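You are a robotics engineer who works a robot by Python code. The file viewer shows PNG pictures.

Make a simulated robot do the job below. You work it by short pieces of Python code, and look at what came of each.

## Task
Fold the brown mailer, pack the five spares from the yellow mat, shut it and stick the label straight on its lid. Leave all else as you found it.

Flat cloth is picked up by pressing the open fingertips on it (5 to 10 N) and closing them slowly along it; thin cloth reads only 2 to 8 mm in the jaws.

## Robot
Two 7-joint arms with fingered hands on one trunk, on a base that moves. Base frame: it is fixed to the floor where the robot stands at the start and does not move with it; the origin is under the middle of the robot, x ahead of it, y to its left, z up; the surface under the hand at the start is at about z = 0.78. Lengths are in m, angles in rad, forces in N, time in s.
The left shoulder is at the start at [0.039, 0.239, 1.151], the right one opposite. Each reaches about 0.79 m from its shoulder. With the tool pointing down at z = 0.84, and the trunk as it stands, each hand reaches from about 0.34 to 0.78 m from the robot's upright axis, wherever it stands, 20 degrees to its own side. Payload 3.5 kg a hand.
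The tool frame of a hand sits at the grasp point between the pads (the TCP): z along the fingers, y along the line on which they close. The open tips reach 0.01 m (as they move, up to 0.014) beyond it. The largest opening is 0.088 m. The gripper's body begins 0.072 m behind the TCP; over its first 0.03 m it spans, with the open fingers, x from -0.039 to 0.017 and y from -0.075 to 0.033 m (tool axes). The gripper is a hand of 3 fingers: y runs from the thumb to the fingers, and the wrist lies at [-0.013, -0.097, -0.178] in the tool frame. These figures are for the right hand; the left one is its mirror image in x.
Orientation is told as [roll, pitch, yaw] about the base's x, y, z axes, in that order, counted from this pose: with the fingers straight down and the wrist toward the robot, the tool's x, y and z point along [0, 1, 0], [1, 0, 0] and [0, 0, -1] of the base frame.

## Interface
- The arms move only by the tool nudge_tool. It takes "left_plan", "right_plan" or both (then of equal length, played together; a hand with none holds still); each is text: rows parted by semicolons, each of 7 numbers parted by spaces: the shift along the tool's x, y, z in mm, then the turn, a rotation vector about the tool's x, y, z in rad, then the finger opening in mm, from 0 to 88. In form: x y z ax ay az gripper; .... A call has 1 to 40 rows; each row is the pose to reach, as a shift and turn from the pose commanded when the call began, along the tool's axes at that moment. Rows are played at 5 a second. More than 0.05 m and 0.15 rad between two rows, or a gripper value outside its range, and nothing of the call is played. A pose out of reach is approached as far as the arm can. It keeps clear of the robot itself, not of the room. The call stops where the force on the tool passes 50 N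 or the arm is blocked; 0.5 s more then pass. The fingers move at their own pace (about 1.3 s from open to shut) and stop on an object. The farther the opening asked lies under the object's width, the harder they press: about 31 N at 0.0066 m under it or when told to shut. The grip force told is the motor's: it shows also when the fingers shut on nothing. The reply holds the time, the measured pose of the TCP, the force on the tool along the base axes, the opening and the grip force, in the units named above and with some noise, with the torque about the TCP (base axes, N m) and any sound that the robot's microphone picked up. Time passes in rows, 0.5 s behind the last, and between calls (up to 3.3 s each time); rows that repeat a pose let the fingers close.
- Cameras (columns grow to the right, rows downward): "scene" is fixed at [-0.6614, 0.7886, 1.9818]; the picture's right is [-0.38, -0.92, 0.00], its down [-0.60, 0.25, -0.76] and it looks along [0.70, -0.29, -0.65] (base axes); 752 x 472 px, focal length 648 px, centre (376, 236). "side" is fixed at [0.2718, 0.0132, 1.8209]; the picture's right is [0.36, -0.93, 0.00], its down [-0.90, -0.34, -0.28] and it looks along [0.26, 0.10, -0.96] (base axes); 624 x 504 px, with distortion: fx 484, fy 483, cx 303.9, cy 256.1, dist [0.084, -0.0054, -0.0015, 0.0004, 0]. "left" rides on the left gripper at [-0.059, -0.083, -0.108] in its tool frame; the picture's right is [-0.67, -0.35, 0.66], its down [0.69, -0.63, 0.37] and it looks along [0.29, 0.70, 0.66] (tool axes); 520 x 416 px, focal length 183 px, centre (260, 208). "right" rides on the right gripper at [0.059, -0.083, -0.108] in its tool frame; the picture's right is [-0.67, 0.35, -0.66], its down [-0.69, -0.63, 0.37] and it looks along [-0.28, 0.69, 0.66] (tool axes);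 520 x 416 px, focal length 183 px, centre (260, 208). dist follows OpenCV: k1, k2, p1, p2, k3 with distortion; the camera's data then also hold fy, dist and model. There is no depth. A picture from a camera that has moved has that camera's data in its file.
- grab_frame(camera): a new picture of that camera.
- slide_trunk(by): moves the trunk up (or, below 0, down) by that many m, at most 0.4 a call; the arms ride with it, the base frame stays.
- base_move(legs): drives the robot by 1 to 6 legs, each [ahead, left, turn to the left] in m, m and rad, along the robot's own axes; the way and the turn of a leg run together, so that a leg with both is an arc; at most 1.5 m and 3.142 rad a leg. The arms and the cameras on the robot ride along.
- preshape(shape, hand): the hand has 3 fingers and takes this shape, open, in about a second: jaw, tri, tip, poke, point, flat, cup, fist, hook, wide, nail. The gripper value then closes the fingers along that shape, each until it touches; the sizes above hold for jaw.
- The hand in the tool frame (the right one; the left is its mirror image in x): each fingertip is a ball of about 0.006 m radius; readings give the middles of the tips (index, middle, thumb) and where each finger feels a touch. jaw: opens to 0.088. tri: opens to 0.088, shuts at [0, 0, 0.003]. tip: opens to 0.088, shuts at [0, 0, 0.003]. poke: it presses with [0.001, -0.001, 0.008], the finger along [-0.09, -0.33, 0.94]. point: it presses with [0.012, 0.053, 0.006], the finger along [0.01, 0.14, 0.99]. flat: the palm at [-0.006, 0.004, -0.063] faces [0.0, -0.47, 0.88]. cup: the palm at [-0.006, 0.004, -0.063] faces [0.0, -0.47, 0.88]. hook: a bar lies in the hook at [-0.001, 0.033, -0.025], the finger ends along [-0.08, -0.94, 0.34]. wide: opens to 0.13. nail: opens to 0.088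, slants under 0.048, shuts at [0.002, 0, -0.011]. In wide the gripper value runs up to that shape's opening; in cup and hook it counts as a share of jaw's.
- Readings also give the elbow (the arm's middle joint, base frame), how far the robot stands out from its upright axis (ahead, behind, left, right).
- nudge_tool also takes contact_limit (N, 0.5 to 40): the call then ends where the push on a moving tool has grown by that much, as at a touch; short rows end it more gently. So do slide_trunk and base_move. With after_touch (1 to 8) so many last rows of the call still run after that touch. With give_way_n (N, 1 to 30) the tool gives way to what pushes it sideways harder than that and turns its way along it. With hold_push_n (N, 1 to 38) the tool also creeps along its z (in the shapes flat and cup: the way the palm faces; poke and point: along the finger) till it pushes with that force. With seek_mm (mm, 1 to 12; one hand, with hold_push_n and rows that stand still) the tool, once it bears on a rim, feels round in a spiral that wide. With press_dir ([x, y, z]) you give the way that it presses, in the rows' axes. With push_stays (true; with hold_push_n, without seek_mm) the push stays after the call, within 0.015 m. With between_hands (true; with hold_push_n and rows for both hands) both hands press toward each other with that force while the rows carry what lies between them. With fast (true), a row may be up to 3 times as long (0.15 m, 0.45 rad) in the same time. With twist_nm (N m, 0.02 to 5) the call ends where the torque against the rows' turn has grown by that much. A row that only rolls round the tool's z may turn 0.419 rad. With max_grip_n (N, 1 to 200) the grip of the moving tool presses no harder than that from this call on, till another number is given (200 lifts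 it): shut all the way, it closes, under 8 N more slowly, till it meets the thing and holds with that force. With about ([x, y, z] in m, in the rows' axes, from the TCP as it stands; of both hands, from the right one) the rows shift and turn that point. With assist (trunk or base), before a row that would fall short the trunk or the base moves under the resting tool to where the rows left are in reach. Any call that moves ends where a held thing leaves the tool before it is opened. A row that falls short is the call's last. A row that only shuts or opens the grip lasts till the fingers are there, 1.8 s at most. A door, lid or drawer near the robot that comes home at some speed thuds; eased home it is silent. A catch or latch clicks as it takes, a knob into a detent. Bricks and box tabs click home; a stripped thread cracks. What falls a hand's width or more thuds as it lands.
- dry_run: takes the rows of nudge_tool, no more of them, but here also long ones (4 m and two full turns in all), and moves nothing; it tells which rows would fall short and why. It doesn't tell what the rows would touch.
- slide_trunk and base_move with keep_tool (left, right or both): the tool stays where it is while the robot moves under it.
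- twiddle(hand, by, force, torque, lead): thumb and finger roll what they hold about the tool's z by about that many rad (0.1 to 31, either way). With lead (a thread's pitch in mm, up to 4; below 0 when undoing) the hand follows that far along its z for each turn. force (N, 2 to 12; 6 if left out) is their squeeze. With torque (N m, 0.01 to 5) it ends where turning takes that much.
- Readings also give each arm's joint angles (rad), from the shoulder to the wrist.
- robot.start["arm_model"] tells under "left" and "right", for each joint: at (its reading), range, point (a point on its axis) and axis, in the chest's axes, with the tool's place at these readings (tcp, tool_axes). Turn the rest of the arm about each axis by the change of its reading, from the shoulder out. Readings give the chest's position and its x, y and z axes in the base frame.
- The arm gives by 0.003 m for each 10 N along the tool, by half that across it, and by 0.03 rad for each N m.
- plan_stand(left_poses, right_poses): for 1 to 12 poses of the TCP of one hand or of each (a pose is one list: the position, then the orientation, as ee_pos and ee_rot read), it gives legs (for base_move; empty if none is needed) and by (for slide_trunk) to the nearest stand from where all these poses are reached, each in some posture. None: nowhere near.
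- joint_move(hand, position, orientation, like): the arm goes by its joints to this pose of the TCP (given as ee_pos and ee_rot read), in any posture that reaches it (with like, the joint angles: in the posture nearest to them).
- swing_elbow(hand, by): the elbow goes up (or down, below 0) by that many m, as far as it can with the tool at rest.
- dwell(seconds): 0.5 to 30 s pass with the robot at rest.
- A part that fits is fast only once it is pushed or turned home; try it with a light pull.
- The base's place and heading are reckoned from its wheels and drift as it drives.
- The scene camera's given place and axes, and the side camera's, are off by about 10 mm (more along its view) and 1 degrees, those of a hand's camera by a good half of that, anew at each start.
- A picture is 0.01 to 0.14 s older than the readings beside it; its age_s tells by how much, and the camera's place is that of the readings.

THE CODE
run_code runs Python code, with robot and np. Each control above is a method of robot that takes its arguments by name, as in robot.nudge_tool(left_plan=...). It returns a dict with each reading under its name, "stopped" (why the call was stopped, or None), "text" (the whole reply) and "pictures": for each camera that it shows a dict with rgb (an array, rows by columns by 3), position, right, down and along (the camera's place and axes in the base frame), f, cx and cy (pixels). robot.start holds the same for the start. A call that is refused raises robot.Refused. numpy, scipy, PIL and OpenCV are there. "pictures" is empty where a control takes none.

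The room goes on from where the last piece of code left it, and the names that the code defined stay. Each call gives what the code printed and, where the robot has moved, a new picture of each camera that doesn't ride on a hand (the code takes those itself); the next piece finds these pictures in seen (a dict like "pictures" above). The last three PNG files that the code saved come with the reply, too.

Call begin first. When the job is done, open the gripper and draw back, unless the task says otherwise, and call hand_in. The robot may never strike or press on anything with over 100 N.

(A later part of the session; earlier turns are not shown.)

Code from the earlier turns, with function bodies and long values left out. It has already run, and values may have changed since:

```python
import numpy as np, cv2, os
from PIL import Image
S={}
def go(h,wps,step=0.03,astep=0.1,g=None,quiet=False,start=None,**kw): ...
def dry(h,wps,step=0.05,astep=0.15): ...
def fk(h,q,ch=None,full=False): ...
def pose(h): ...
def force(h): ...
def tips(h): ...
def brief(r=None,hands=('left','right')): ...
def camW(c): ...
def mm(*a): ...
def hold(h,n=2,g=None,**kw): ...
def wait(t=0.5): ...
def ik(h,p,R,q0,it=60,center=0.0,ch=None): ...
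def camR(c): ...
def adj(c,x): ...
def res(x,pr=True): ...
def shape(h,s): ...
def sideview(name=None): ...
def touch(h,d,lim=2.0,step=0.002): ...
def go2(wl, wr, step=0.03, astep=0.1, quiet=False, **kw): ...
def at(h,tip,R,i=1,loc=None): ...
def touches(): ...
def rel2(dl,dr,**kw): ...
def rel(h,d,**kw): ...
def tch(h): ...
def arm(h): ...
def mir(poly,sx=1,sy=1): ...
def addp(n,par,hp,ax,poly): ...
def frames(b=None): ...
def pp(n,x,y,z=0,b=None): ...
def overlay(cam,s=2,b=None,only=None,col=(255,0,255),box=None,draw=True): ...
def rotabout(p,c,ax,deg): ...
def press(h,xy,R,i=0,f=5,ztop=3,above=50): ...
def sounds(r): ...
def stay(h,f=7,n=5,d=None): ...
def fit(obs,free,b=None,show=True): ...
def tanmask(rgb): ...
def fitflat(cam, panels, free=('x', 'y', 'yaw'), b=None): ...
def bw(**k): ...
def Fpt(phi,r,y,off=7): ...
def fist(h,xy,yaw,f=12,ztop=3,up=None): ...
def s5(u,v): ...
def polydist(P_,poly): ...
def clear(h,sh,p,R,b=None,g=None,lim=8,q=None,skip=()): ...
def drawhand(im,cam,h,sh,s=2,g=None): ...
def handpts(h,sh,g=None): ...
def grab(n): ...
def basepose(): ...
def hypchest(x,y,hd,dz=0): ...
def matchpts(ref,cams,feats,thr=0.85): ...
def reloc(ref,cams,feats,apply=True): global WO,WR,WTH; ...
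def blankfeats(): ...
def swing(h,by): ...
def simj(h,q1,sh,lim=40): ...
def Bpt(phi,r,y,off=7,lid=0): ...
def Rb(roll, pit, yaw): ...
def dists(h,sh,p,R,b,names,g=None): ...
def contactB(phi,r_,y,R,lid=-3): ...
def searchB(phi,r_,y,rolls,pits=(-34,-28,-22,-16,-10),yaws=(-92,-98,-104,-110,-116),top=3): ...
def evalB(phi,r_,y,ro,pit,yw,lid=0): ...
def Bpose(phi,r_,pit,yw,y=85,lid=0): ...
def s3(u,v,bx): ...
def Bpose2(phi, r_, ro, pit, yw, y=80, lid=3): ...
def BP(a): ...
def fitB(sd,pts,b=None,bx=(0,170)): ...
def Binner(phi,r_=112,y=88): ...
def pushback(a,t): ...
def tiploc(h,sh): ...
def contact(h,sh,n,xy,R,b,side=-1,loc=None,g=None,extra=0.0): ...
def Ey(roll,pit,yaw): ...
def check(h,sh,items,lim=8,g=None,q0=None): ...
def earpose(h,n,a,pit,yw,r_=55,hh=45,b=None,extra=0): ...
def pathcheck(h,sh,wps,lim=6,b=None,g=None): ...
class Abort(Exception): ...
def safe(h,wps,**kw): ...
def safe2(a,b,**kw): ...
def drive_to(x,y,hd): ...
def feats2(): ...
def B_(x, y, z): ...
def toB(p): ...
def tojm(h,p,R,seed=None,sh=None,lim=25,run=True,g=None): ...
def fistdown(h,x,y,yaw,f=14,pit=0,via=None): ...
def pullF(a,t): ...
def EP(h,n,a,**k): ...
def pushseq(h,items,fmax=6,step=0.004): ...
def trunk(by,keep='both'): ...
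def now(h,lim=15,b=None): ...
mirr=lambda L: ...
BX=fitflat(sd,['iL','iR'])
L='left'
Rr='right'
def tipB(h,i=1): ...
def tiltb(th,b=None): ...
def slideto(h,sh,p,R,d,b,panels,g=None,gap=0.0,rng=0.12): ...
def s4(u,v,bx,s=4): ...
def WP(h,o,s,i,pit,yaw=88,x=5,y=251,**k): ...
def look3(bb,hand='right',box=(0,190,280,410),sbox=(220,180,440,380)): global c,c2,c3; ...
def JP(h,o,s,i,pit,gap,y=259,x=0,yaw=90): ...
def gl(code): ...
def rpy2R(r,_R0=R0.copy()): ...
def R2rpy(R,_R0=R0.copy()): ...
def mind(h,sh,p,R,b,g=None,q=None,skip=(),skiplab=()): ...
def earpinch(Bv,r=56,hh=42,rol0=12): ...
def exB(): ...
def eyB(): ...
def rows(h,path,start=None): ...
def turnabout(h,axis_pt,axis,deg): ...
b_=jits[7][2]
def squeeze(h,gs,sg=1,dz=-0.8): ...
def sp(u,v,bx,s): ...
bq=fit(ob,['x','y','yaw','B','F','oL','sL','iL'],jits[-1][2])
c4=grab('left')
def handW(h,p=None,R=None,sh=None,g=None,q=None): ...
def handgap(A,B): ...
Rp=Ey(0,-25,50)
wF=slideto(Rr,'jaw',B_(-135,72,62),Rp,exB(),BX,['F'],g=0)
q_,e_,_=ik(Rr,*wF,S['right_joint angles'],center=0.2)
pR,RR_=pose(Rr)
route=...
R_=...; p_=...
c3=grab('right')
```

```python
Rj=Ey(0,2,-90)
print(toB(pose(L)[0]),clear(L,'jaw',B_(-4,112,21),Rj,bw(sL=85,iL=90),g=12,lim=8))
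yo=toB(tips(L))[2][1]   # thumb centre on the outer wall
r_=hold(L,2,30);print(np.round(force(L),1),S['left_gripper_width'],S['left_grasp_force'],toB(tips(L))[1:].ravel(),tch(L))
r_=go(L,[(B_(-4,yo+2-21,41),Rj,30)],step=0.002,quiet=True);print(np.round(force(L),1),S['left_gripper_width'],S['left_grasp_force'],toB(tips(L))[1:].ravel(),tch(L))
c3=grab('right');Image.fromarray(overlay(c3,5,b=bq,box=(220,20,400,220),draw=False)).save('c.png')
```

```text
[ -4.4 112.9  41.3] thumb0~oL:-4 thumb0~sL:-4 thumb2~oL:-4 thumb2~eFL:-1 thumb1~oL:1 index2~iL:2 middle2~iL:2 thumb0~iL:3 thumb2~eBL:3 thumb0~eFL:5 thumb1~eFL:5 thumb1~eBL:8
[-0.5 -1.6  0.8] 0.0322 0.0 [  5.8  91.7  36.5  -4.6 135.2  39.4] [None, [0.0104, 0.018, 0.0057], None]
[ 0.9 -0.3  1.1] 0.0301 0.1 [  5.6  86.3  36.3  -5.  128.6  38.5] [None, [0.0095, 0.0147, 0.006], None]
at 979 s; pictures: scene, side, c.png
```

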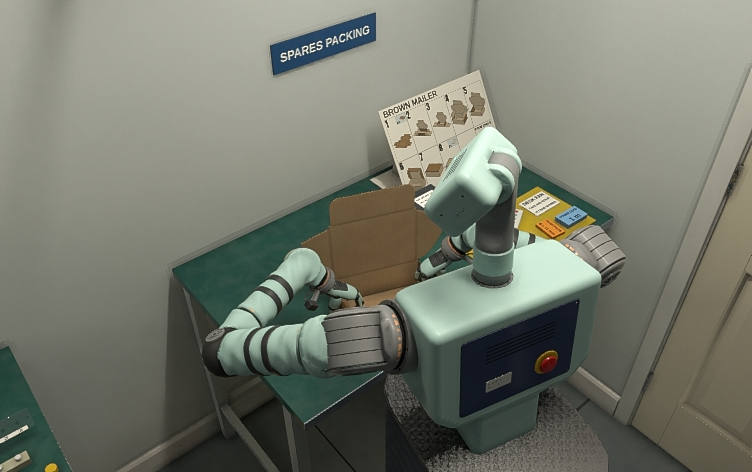

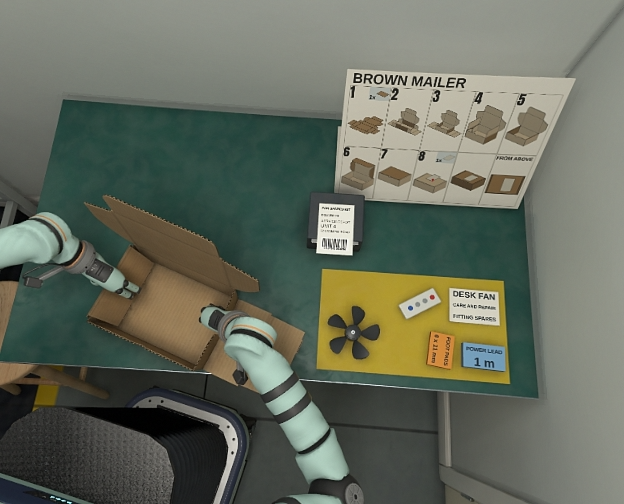

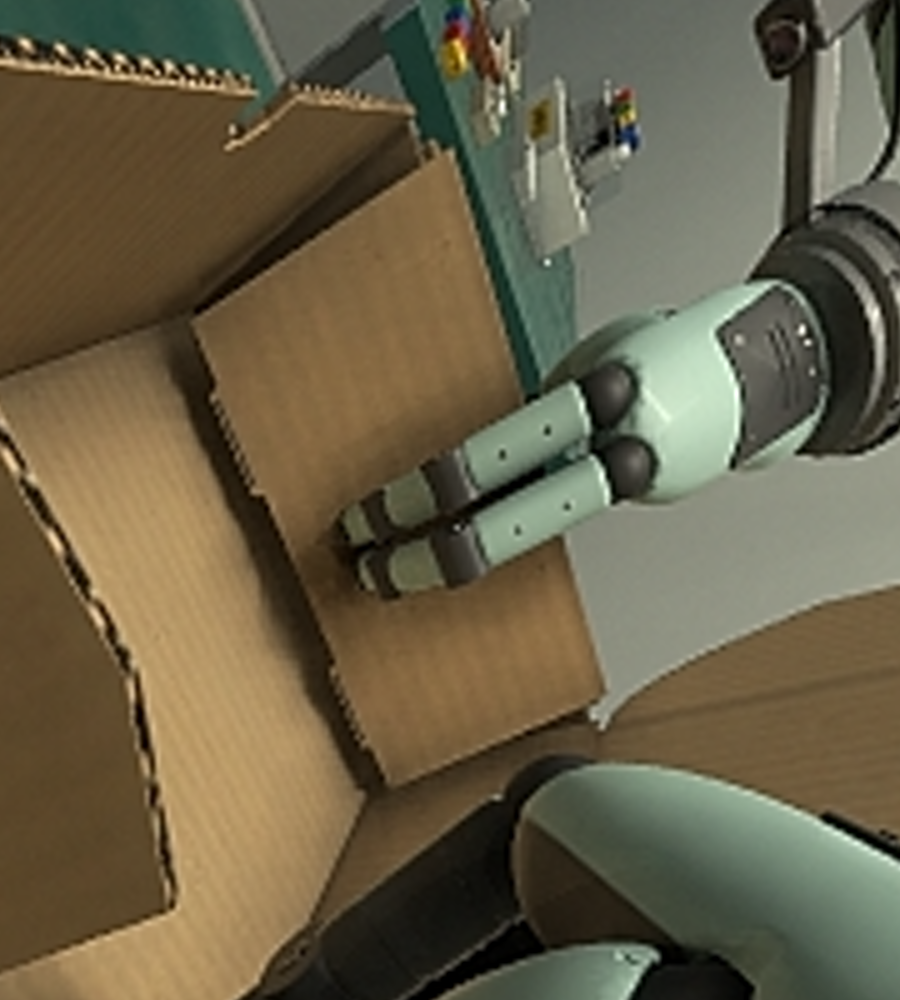

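```python
Rj=Ey(0,-8,-90);bt_=bw(sL=77,iL=80)
for z_ in (41,30,22): print(clear(L,'jaw',B_(-4,105.5,z_),Rj,bt_,g=38,lim=5))
for z_ in (41,34,28,23):
    r_=go(L,[(B_(-4,105.5,z_),Rj,38)],step=0.003,astep=0.04,quiet=True);print(z_,np.round(force(L),1),S['left_gripper_width'],S['left_grasp_force'],toB(tips(L))[1:].ravel(),tch(L),r_['stopped'])
    if np.linalg.norm(force(L))>10: break
c3=grab('right');Image.fromarray(overlay(c3,5,b=bq,box=(220,20,400,220),draw=False)).save('c.png')
c4=grab('left');Image.fromarray(overlay(c4,2,b=bq,draw=False)).save('b.png')
```

```text
thumb2~oL:1
thumb2~oL:1 thumb0~oL:3 thumb0~sL:3 index2~iL:4 middle2~iL:4
index2~iL:1 middle2~iL:1 thumb0~oL:1 thumb0~sL:1 thumb2~oL:2
41 [-0.3  0.2  0.6] 0.0383 0.0 [  4.4  79.9  42.   -4.  130.7  34.8] [[-0.0057, 0.0209, 0.0067], None, None] None
34 [ 0.5 -0.9  1.2] 0.0383 0.1 [  4.7  82.   35.9  -3.8 132.7  28.7] [[-0.0045, 0.0205, 0.0053], None, None] None
28 [-0.1 -0.6  1.6] 0.038 0.0 [  5.   79.3  30.4  -3.5 130.   23.2] [[-0.0065, 0.0196, 0.0052], None, None] None
23 [ 0.  -0.5  0.3] 0.038 0.0 [  4.6  81.2  23.9  -4.4 131.8  16.6] [[-0.0056, 0.0193, 0.0053], None, None] None
at 983 s; pictures: scene, side, c.png, b.png
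```

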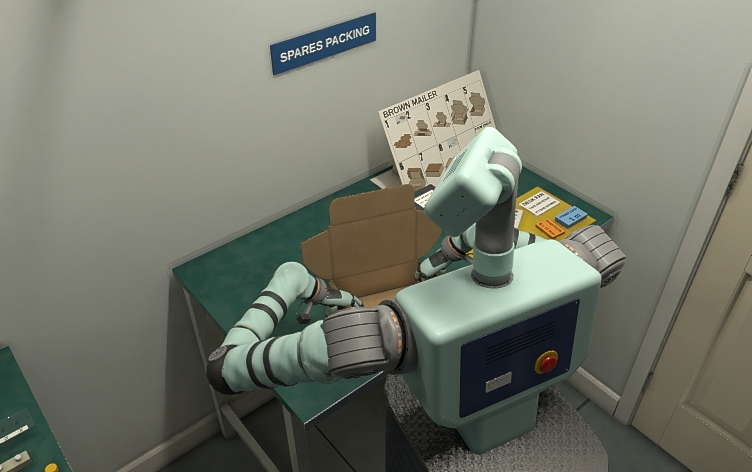

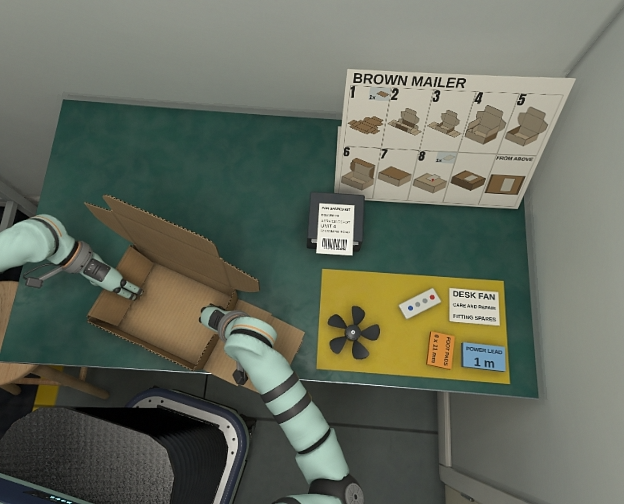

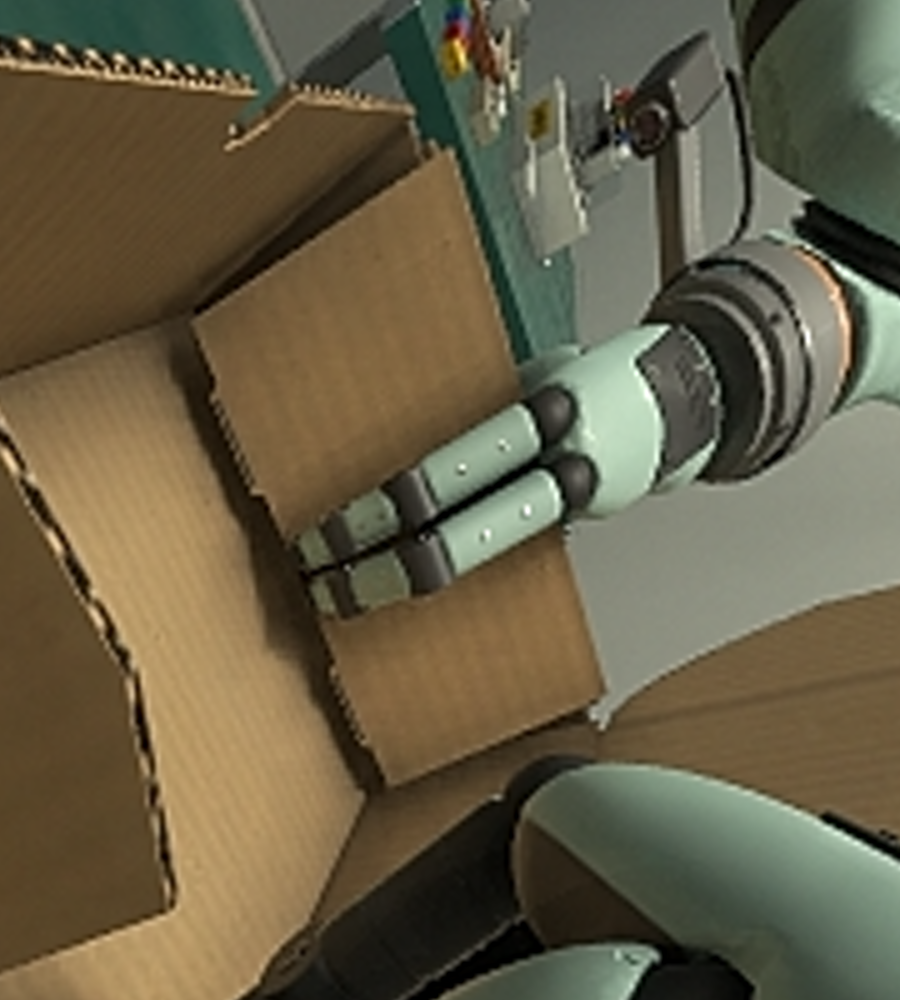

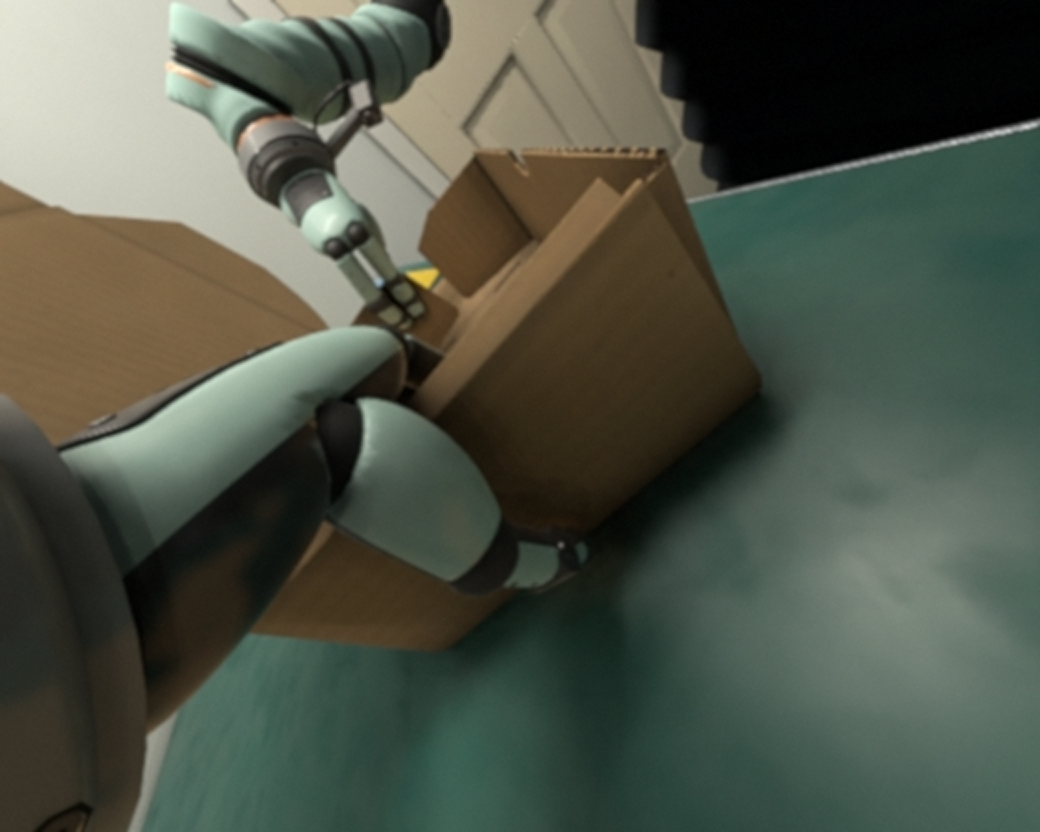

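```python
for y_,z_,pit,g_ in [(107.5,23,-6,28),(110.5,22.5,-4,18),(113,22,-2,8),(115,21.5,0,0)]:
    r_=go(L,[(B_(-4,y_,z_),Ey(0,pit,-90),g_)],step=0.002,astep=0.03,quiet=True);r2=hold(L,2,g_)
    print(g_,np.round(force(L),1),S['left_gripper_width'],S['left_grasp_force'],toB(tips(L))[1:].ravel(),tch(L),bool(r_['stopped']),bool(r2['stopped']))
    if np.linalg.norm(force(L))>18: break
c3=grab('right');Image.fromarray(overlay(c3,5,b=bq,box=(220,20,400,220),draw=False)).save('c.png')
c4=grab('left');Image.fromarray(overlay(c4,2,b=bq,draw=False)).save('b.png')
```

```text
>> stopped in row 2 (left hand): the held thing left the tool; the commanded pose is now the measured one
28 [ 0.2 -1.   1.6] 0.0276 0.0 [  5.2  85.1  21.4  -3.6 126.8  17.5] [None, [0.0097, 0.0163, 0.004], None] False True
18 [ 0.1 -1.   0.3] 0.0144 1.2 [  5.1  95.2  21.1  -4.3 119.6  19.7] [[-0.0049, 0.008, 0.003], None, None] False False
8 [-0.1 -1.3  1. ] 0.0082 9.2 [  4.3 101.8  20.1  -3.5 120.6  21.1] [[-0.0048, 0.007, 0.0031], [0.0093, 0.0052, 0.0033], [-0.0004, -0.0028, 0.0013]] False False
0 [-1.7 -2.9  3. ] 0.0083 30.8 [  4.  105.   19.8  -4.5 119.6  19.6] [[-0.0044, 0.007, 0.0037], [0.0078, 0.0075, 0.0033], [0.0006, -0.0024, 0.0005]] False False
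at 991 s; pictures: scene, side, c.png, b.png
```

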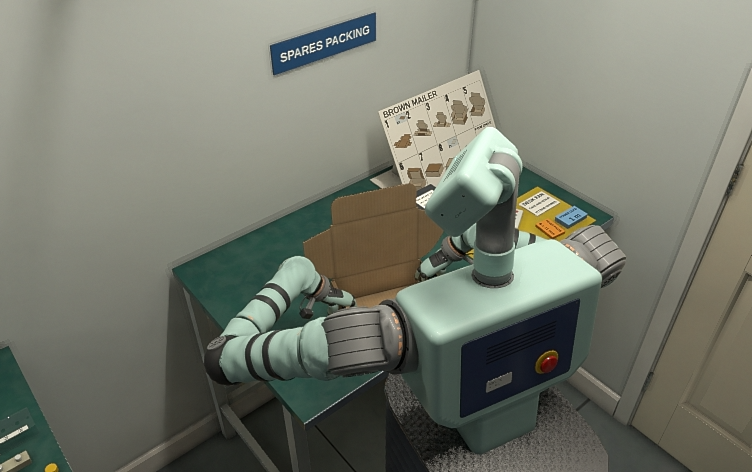

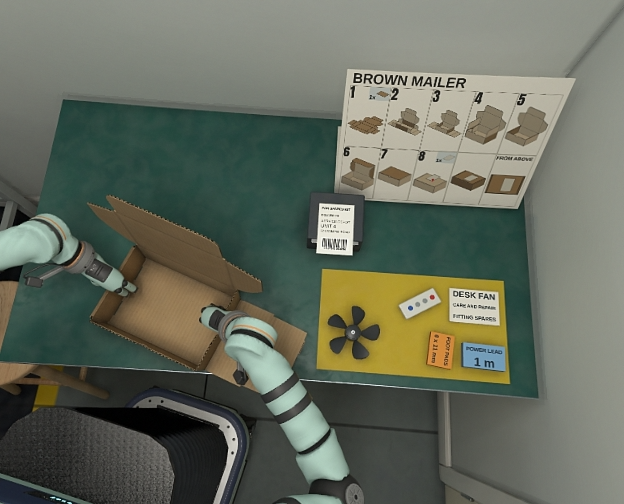

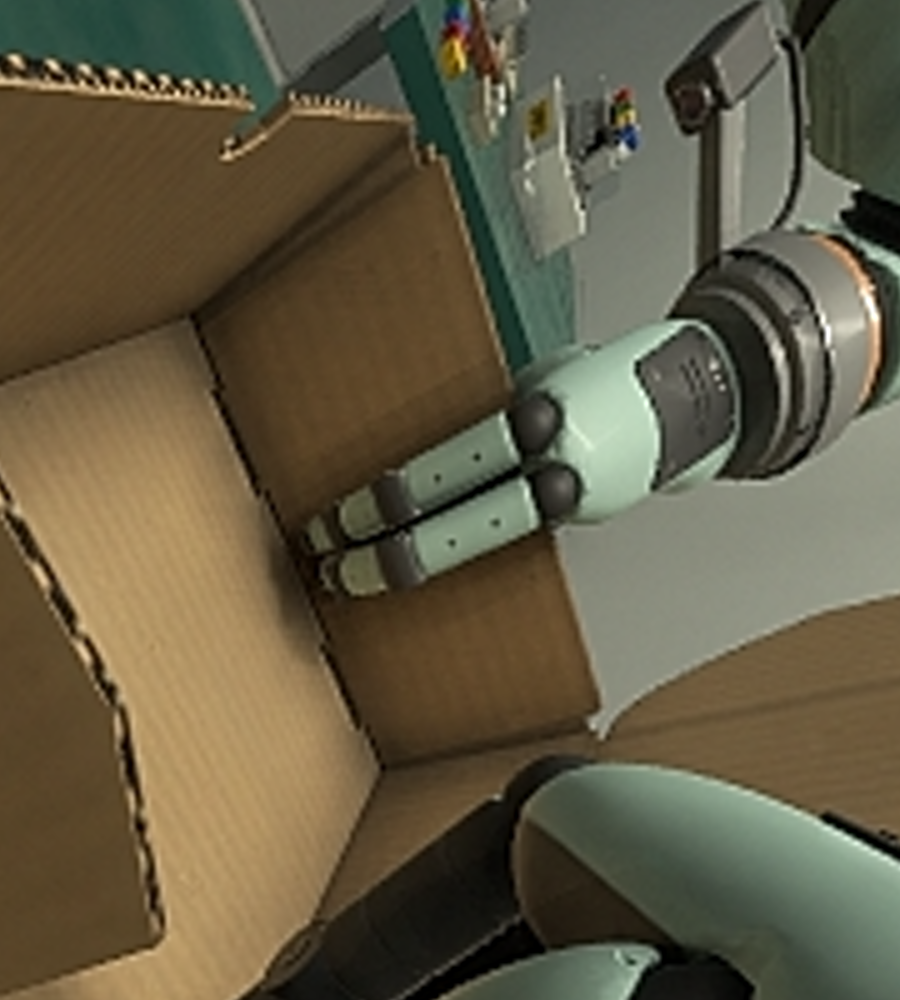

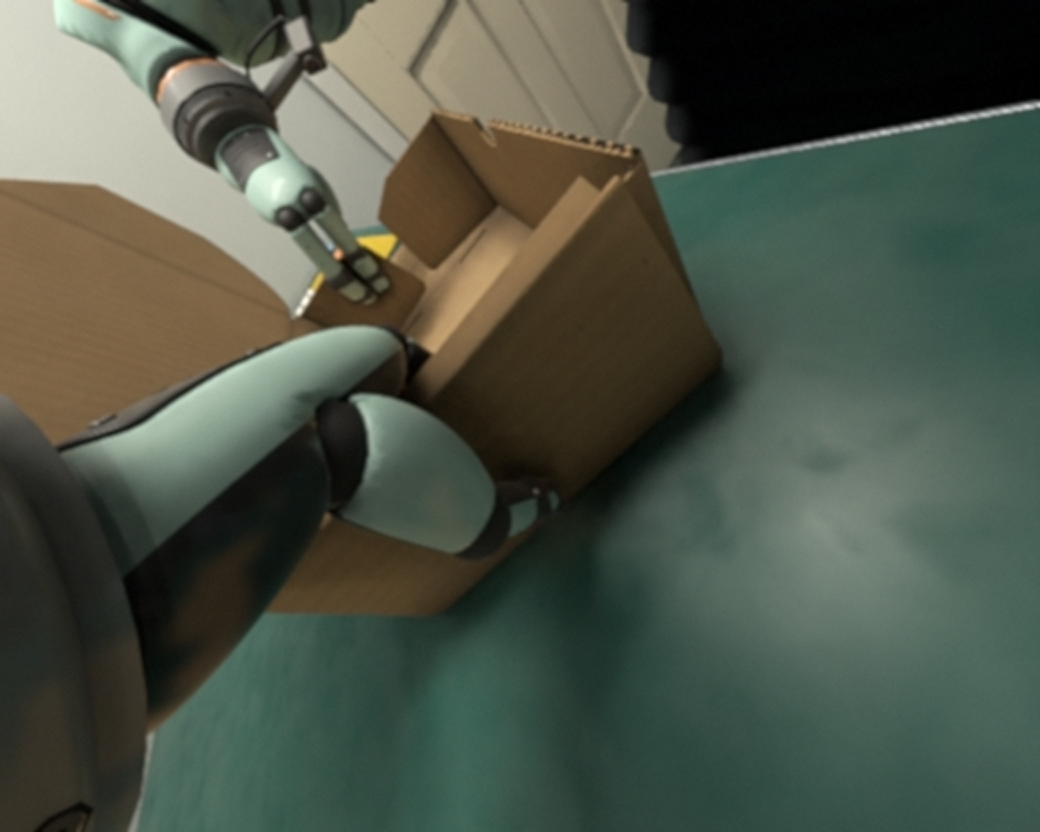

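```python
print([k for k in S if 'sound' in k.lower() or 'hear' in k.lower() or 'mic' in k.lower()])
r_=hold(L,3,34);print(np.round(force(L),1),tch(L));wait(1.5);print(tch(L),[l for l in S['text'].split('\n') if 'sound' in l])
c3=grab('right');Image.fromarray(overlay(c3,5,b=bq,box=(220,20,400,220),draw=False)).save('c.png')
c=grab('side');Image.fromarray(overlay(c,6,b=b_,box=(60,220,260,390),draw=False)).save('a.png')
```

```text
[]
[ 0.5 -1.3  1.1] [[-0.0043, 0.0178, 0.0051], [0.0094, 0.0179, 0.0045], None]
[[-0.005, 0.0181, 0.0046], None, None] []
at 995 s; pictures: scene, side, c.png, a.png
```

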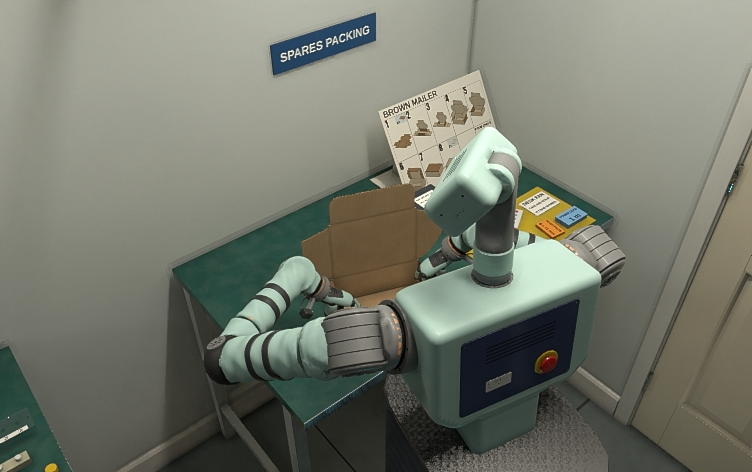

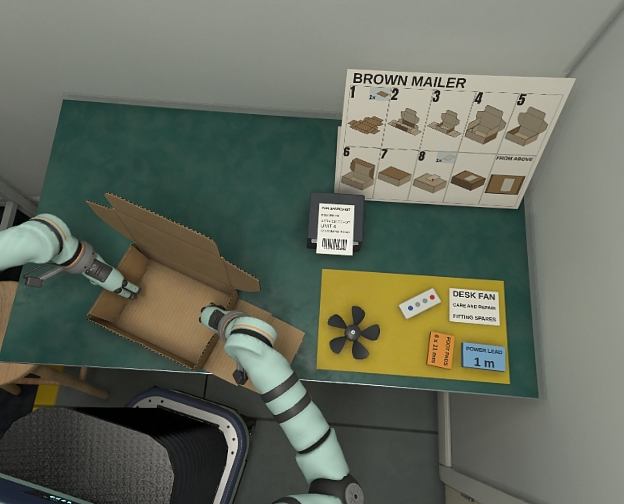

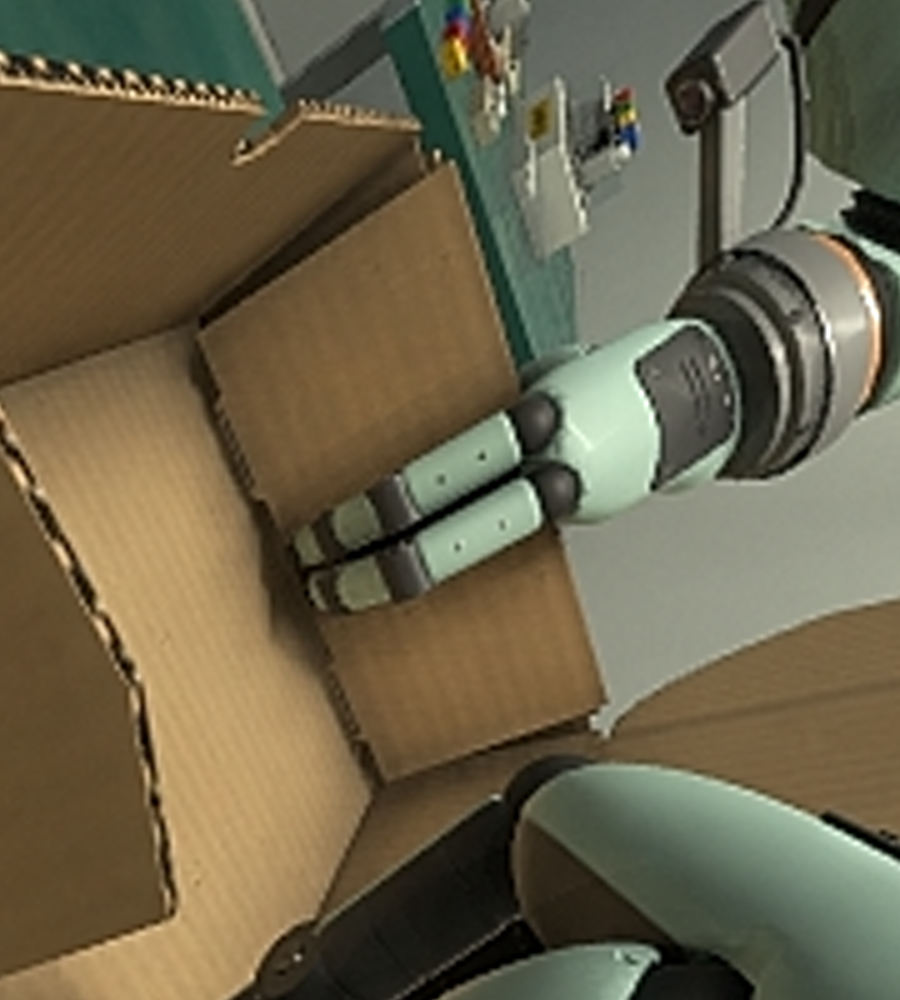

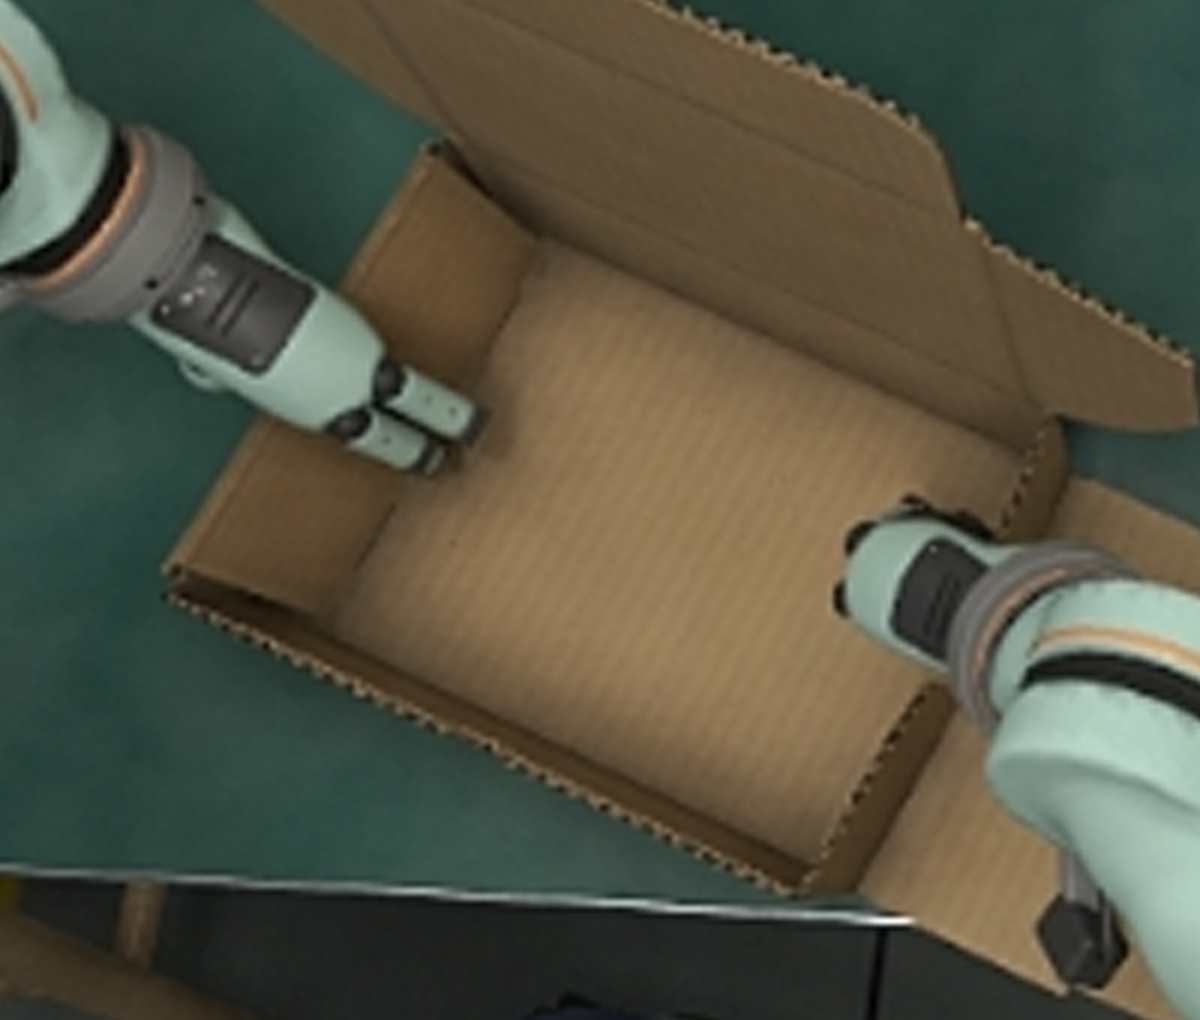

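```python
print(toB(pose(L)[0]),toB(tips(L)))
# lift a little so there is room to slide down afterwards, then shut
go(L,[(B_(-4,112,27),Ey(0,-2,-90),34)],step=0.003,quiet=True)
for y_,z_,pit,g_ in [(113,26,-1,20),(114.5,25,0,10),(115.5,24,0,0)]:
    r_=go(L,[(B_(-4,y_,z_),Ey(0,pit,-90),g_)],step=0.002,astep=0.03,quiet=True,max_grip_n=20);r2=hold(L,2,g_)
    print(g_,np.round(force(L),1),S['left_gripper_width'],S['left_grasp_force'],toB(tips(L))[1:].ravel(),bool(r_['stopped']),bool(r2['stopped']))
c3=grab('right');A1=overlay(c3,5,b=bq,box=(220,20,400,220),draw=False)
r_=hold(L,12,0,hold_push_n=22);brief(r_,[L]);print(toB(tips(L)),tch(L))
c3=grab('right');A2=overlay(c3,5,b=bq,box=(220,20,400,220),draw=False)
Image.fromarray(np.hstack([A1,A2])).save('c.png')
```

```text
[ -3.8 114.8  21.2] [[ -8.9  91.8  17.1]
 [  4.9  90.4  17.5]
 [ -3.2 137.5  18.7]]
20 [-1.1 -0.4  0.1] 0.0153 4.1 [  6.6 100.8  23.4  -4.6 119.8  24.8] False False
10 [-0.1 -1.7  1.1] 0.0116 5.8 [  3.6 103.5  22.   -5.4 122.5  24.6] False False
0 [ 0.5 -2.  -1.2] 0.0091 19.9 [  6.  106.8  23.7  -3.  123.8  24.2] False False
left p [  3.2 107.4  21.8] rpy [   0.    -0.5 -111.2] F [-0.6  2.4 21.4] w 0.0098 gf 20.4
[[ -6.1 106.8  20.1]
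 [  8.  107.1  19.8]
 [ -2.1 123.   20.8]] [[-0.0046, 0.0062, 0.0019], [0.0102, 0.0053, 0.0025], [-0.0003, -0.0028, 0.0008]]
at 1004 s; pictures: scene, side, c.png
```

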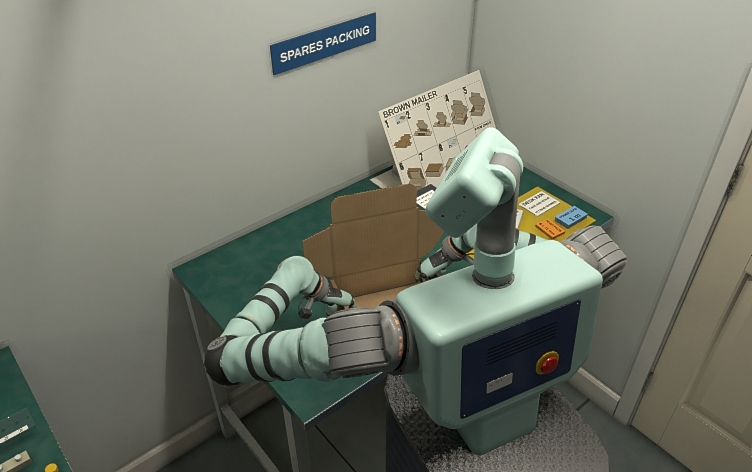

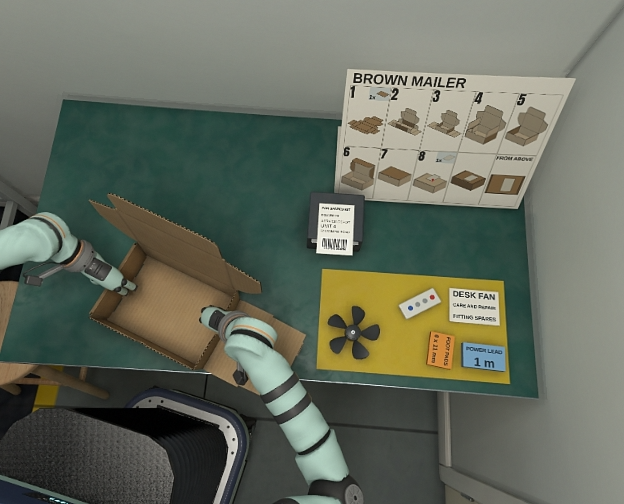

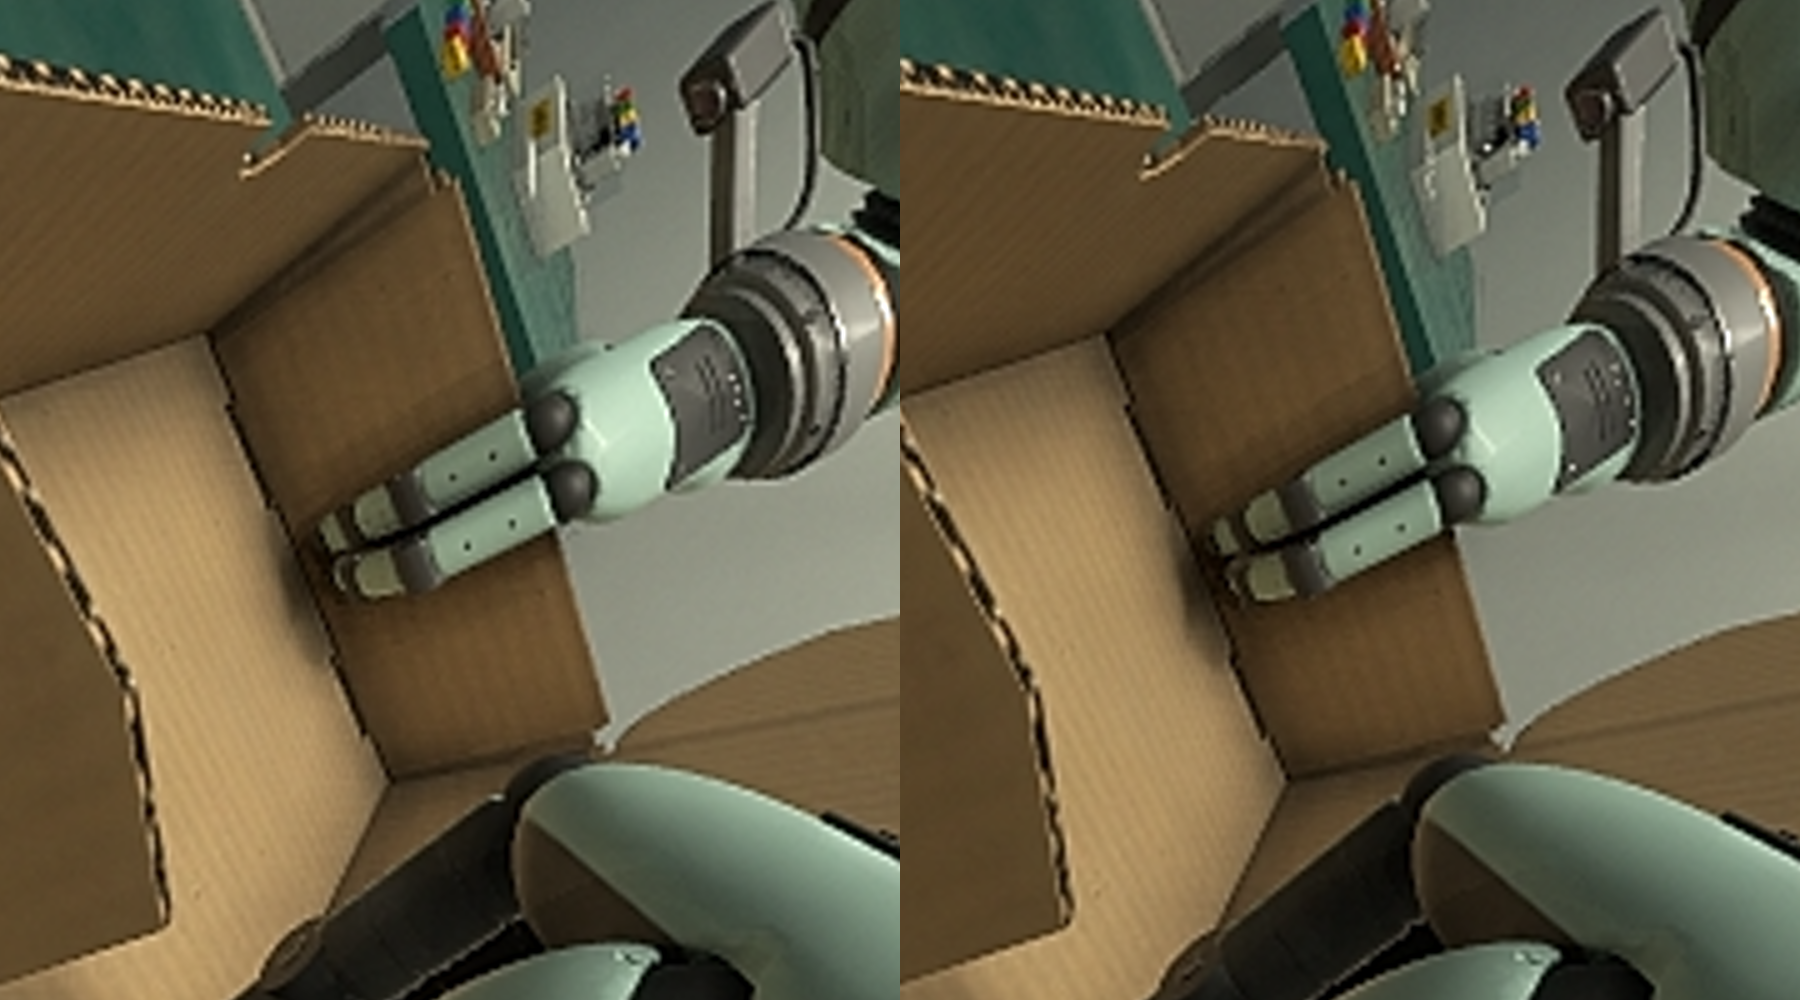

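```python
rel(L,mm(0,0,4.5),step=0.002)
hold(Rr,3,30)
pR,RR_=pose(Rr);safe(Rr,[(pR-RR_[:,2]*0.065,RR_,30)],step=0.01)
bq=bw(oL=90,sL=88,iL=92,F=86,B=86)
c=grab('side');Image.fromarray(overlay(c,5,b=bq,box=(50,180,320,400))).save('a.png')
c3=grab('right');Image.fromarray(overlay(c3,2,b=bq)).save('c.png')
c4=grab('left');Image.fromarray(overlay(c4,2,b=bq)).save('b.png')
```

```text
left p [  2.5 107.8  22.8] rpy [  -0.1   -0.5 -111.3] F [-1.4  1.  11.1] w 0.0097 gf 19.6
right p [ -68.1 -117.4  109.3] rpy [-15.9  -0.1  70.3] F [ 1.  -0.3  0.2] w 0.0279 gf 0.0
at 1009 s; pictures: scene, side, a.png, c.png, b.png
```

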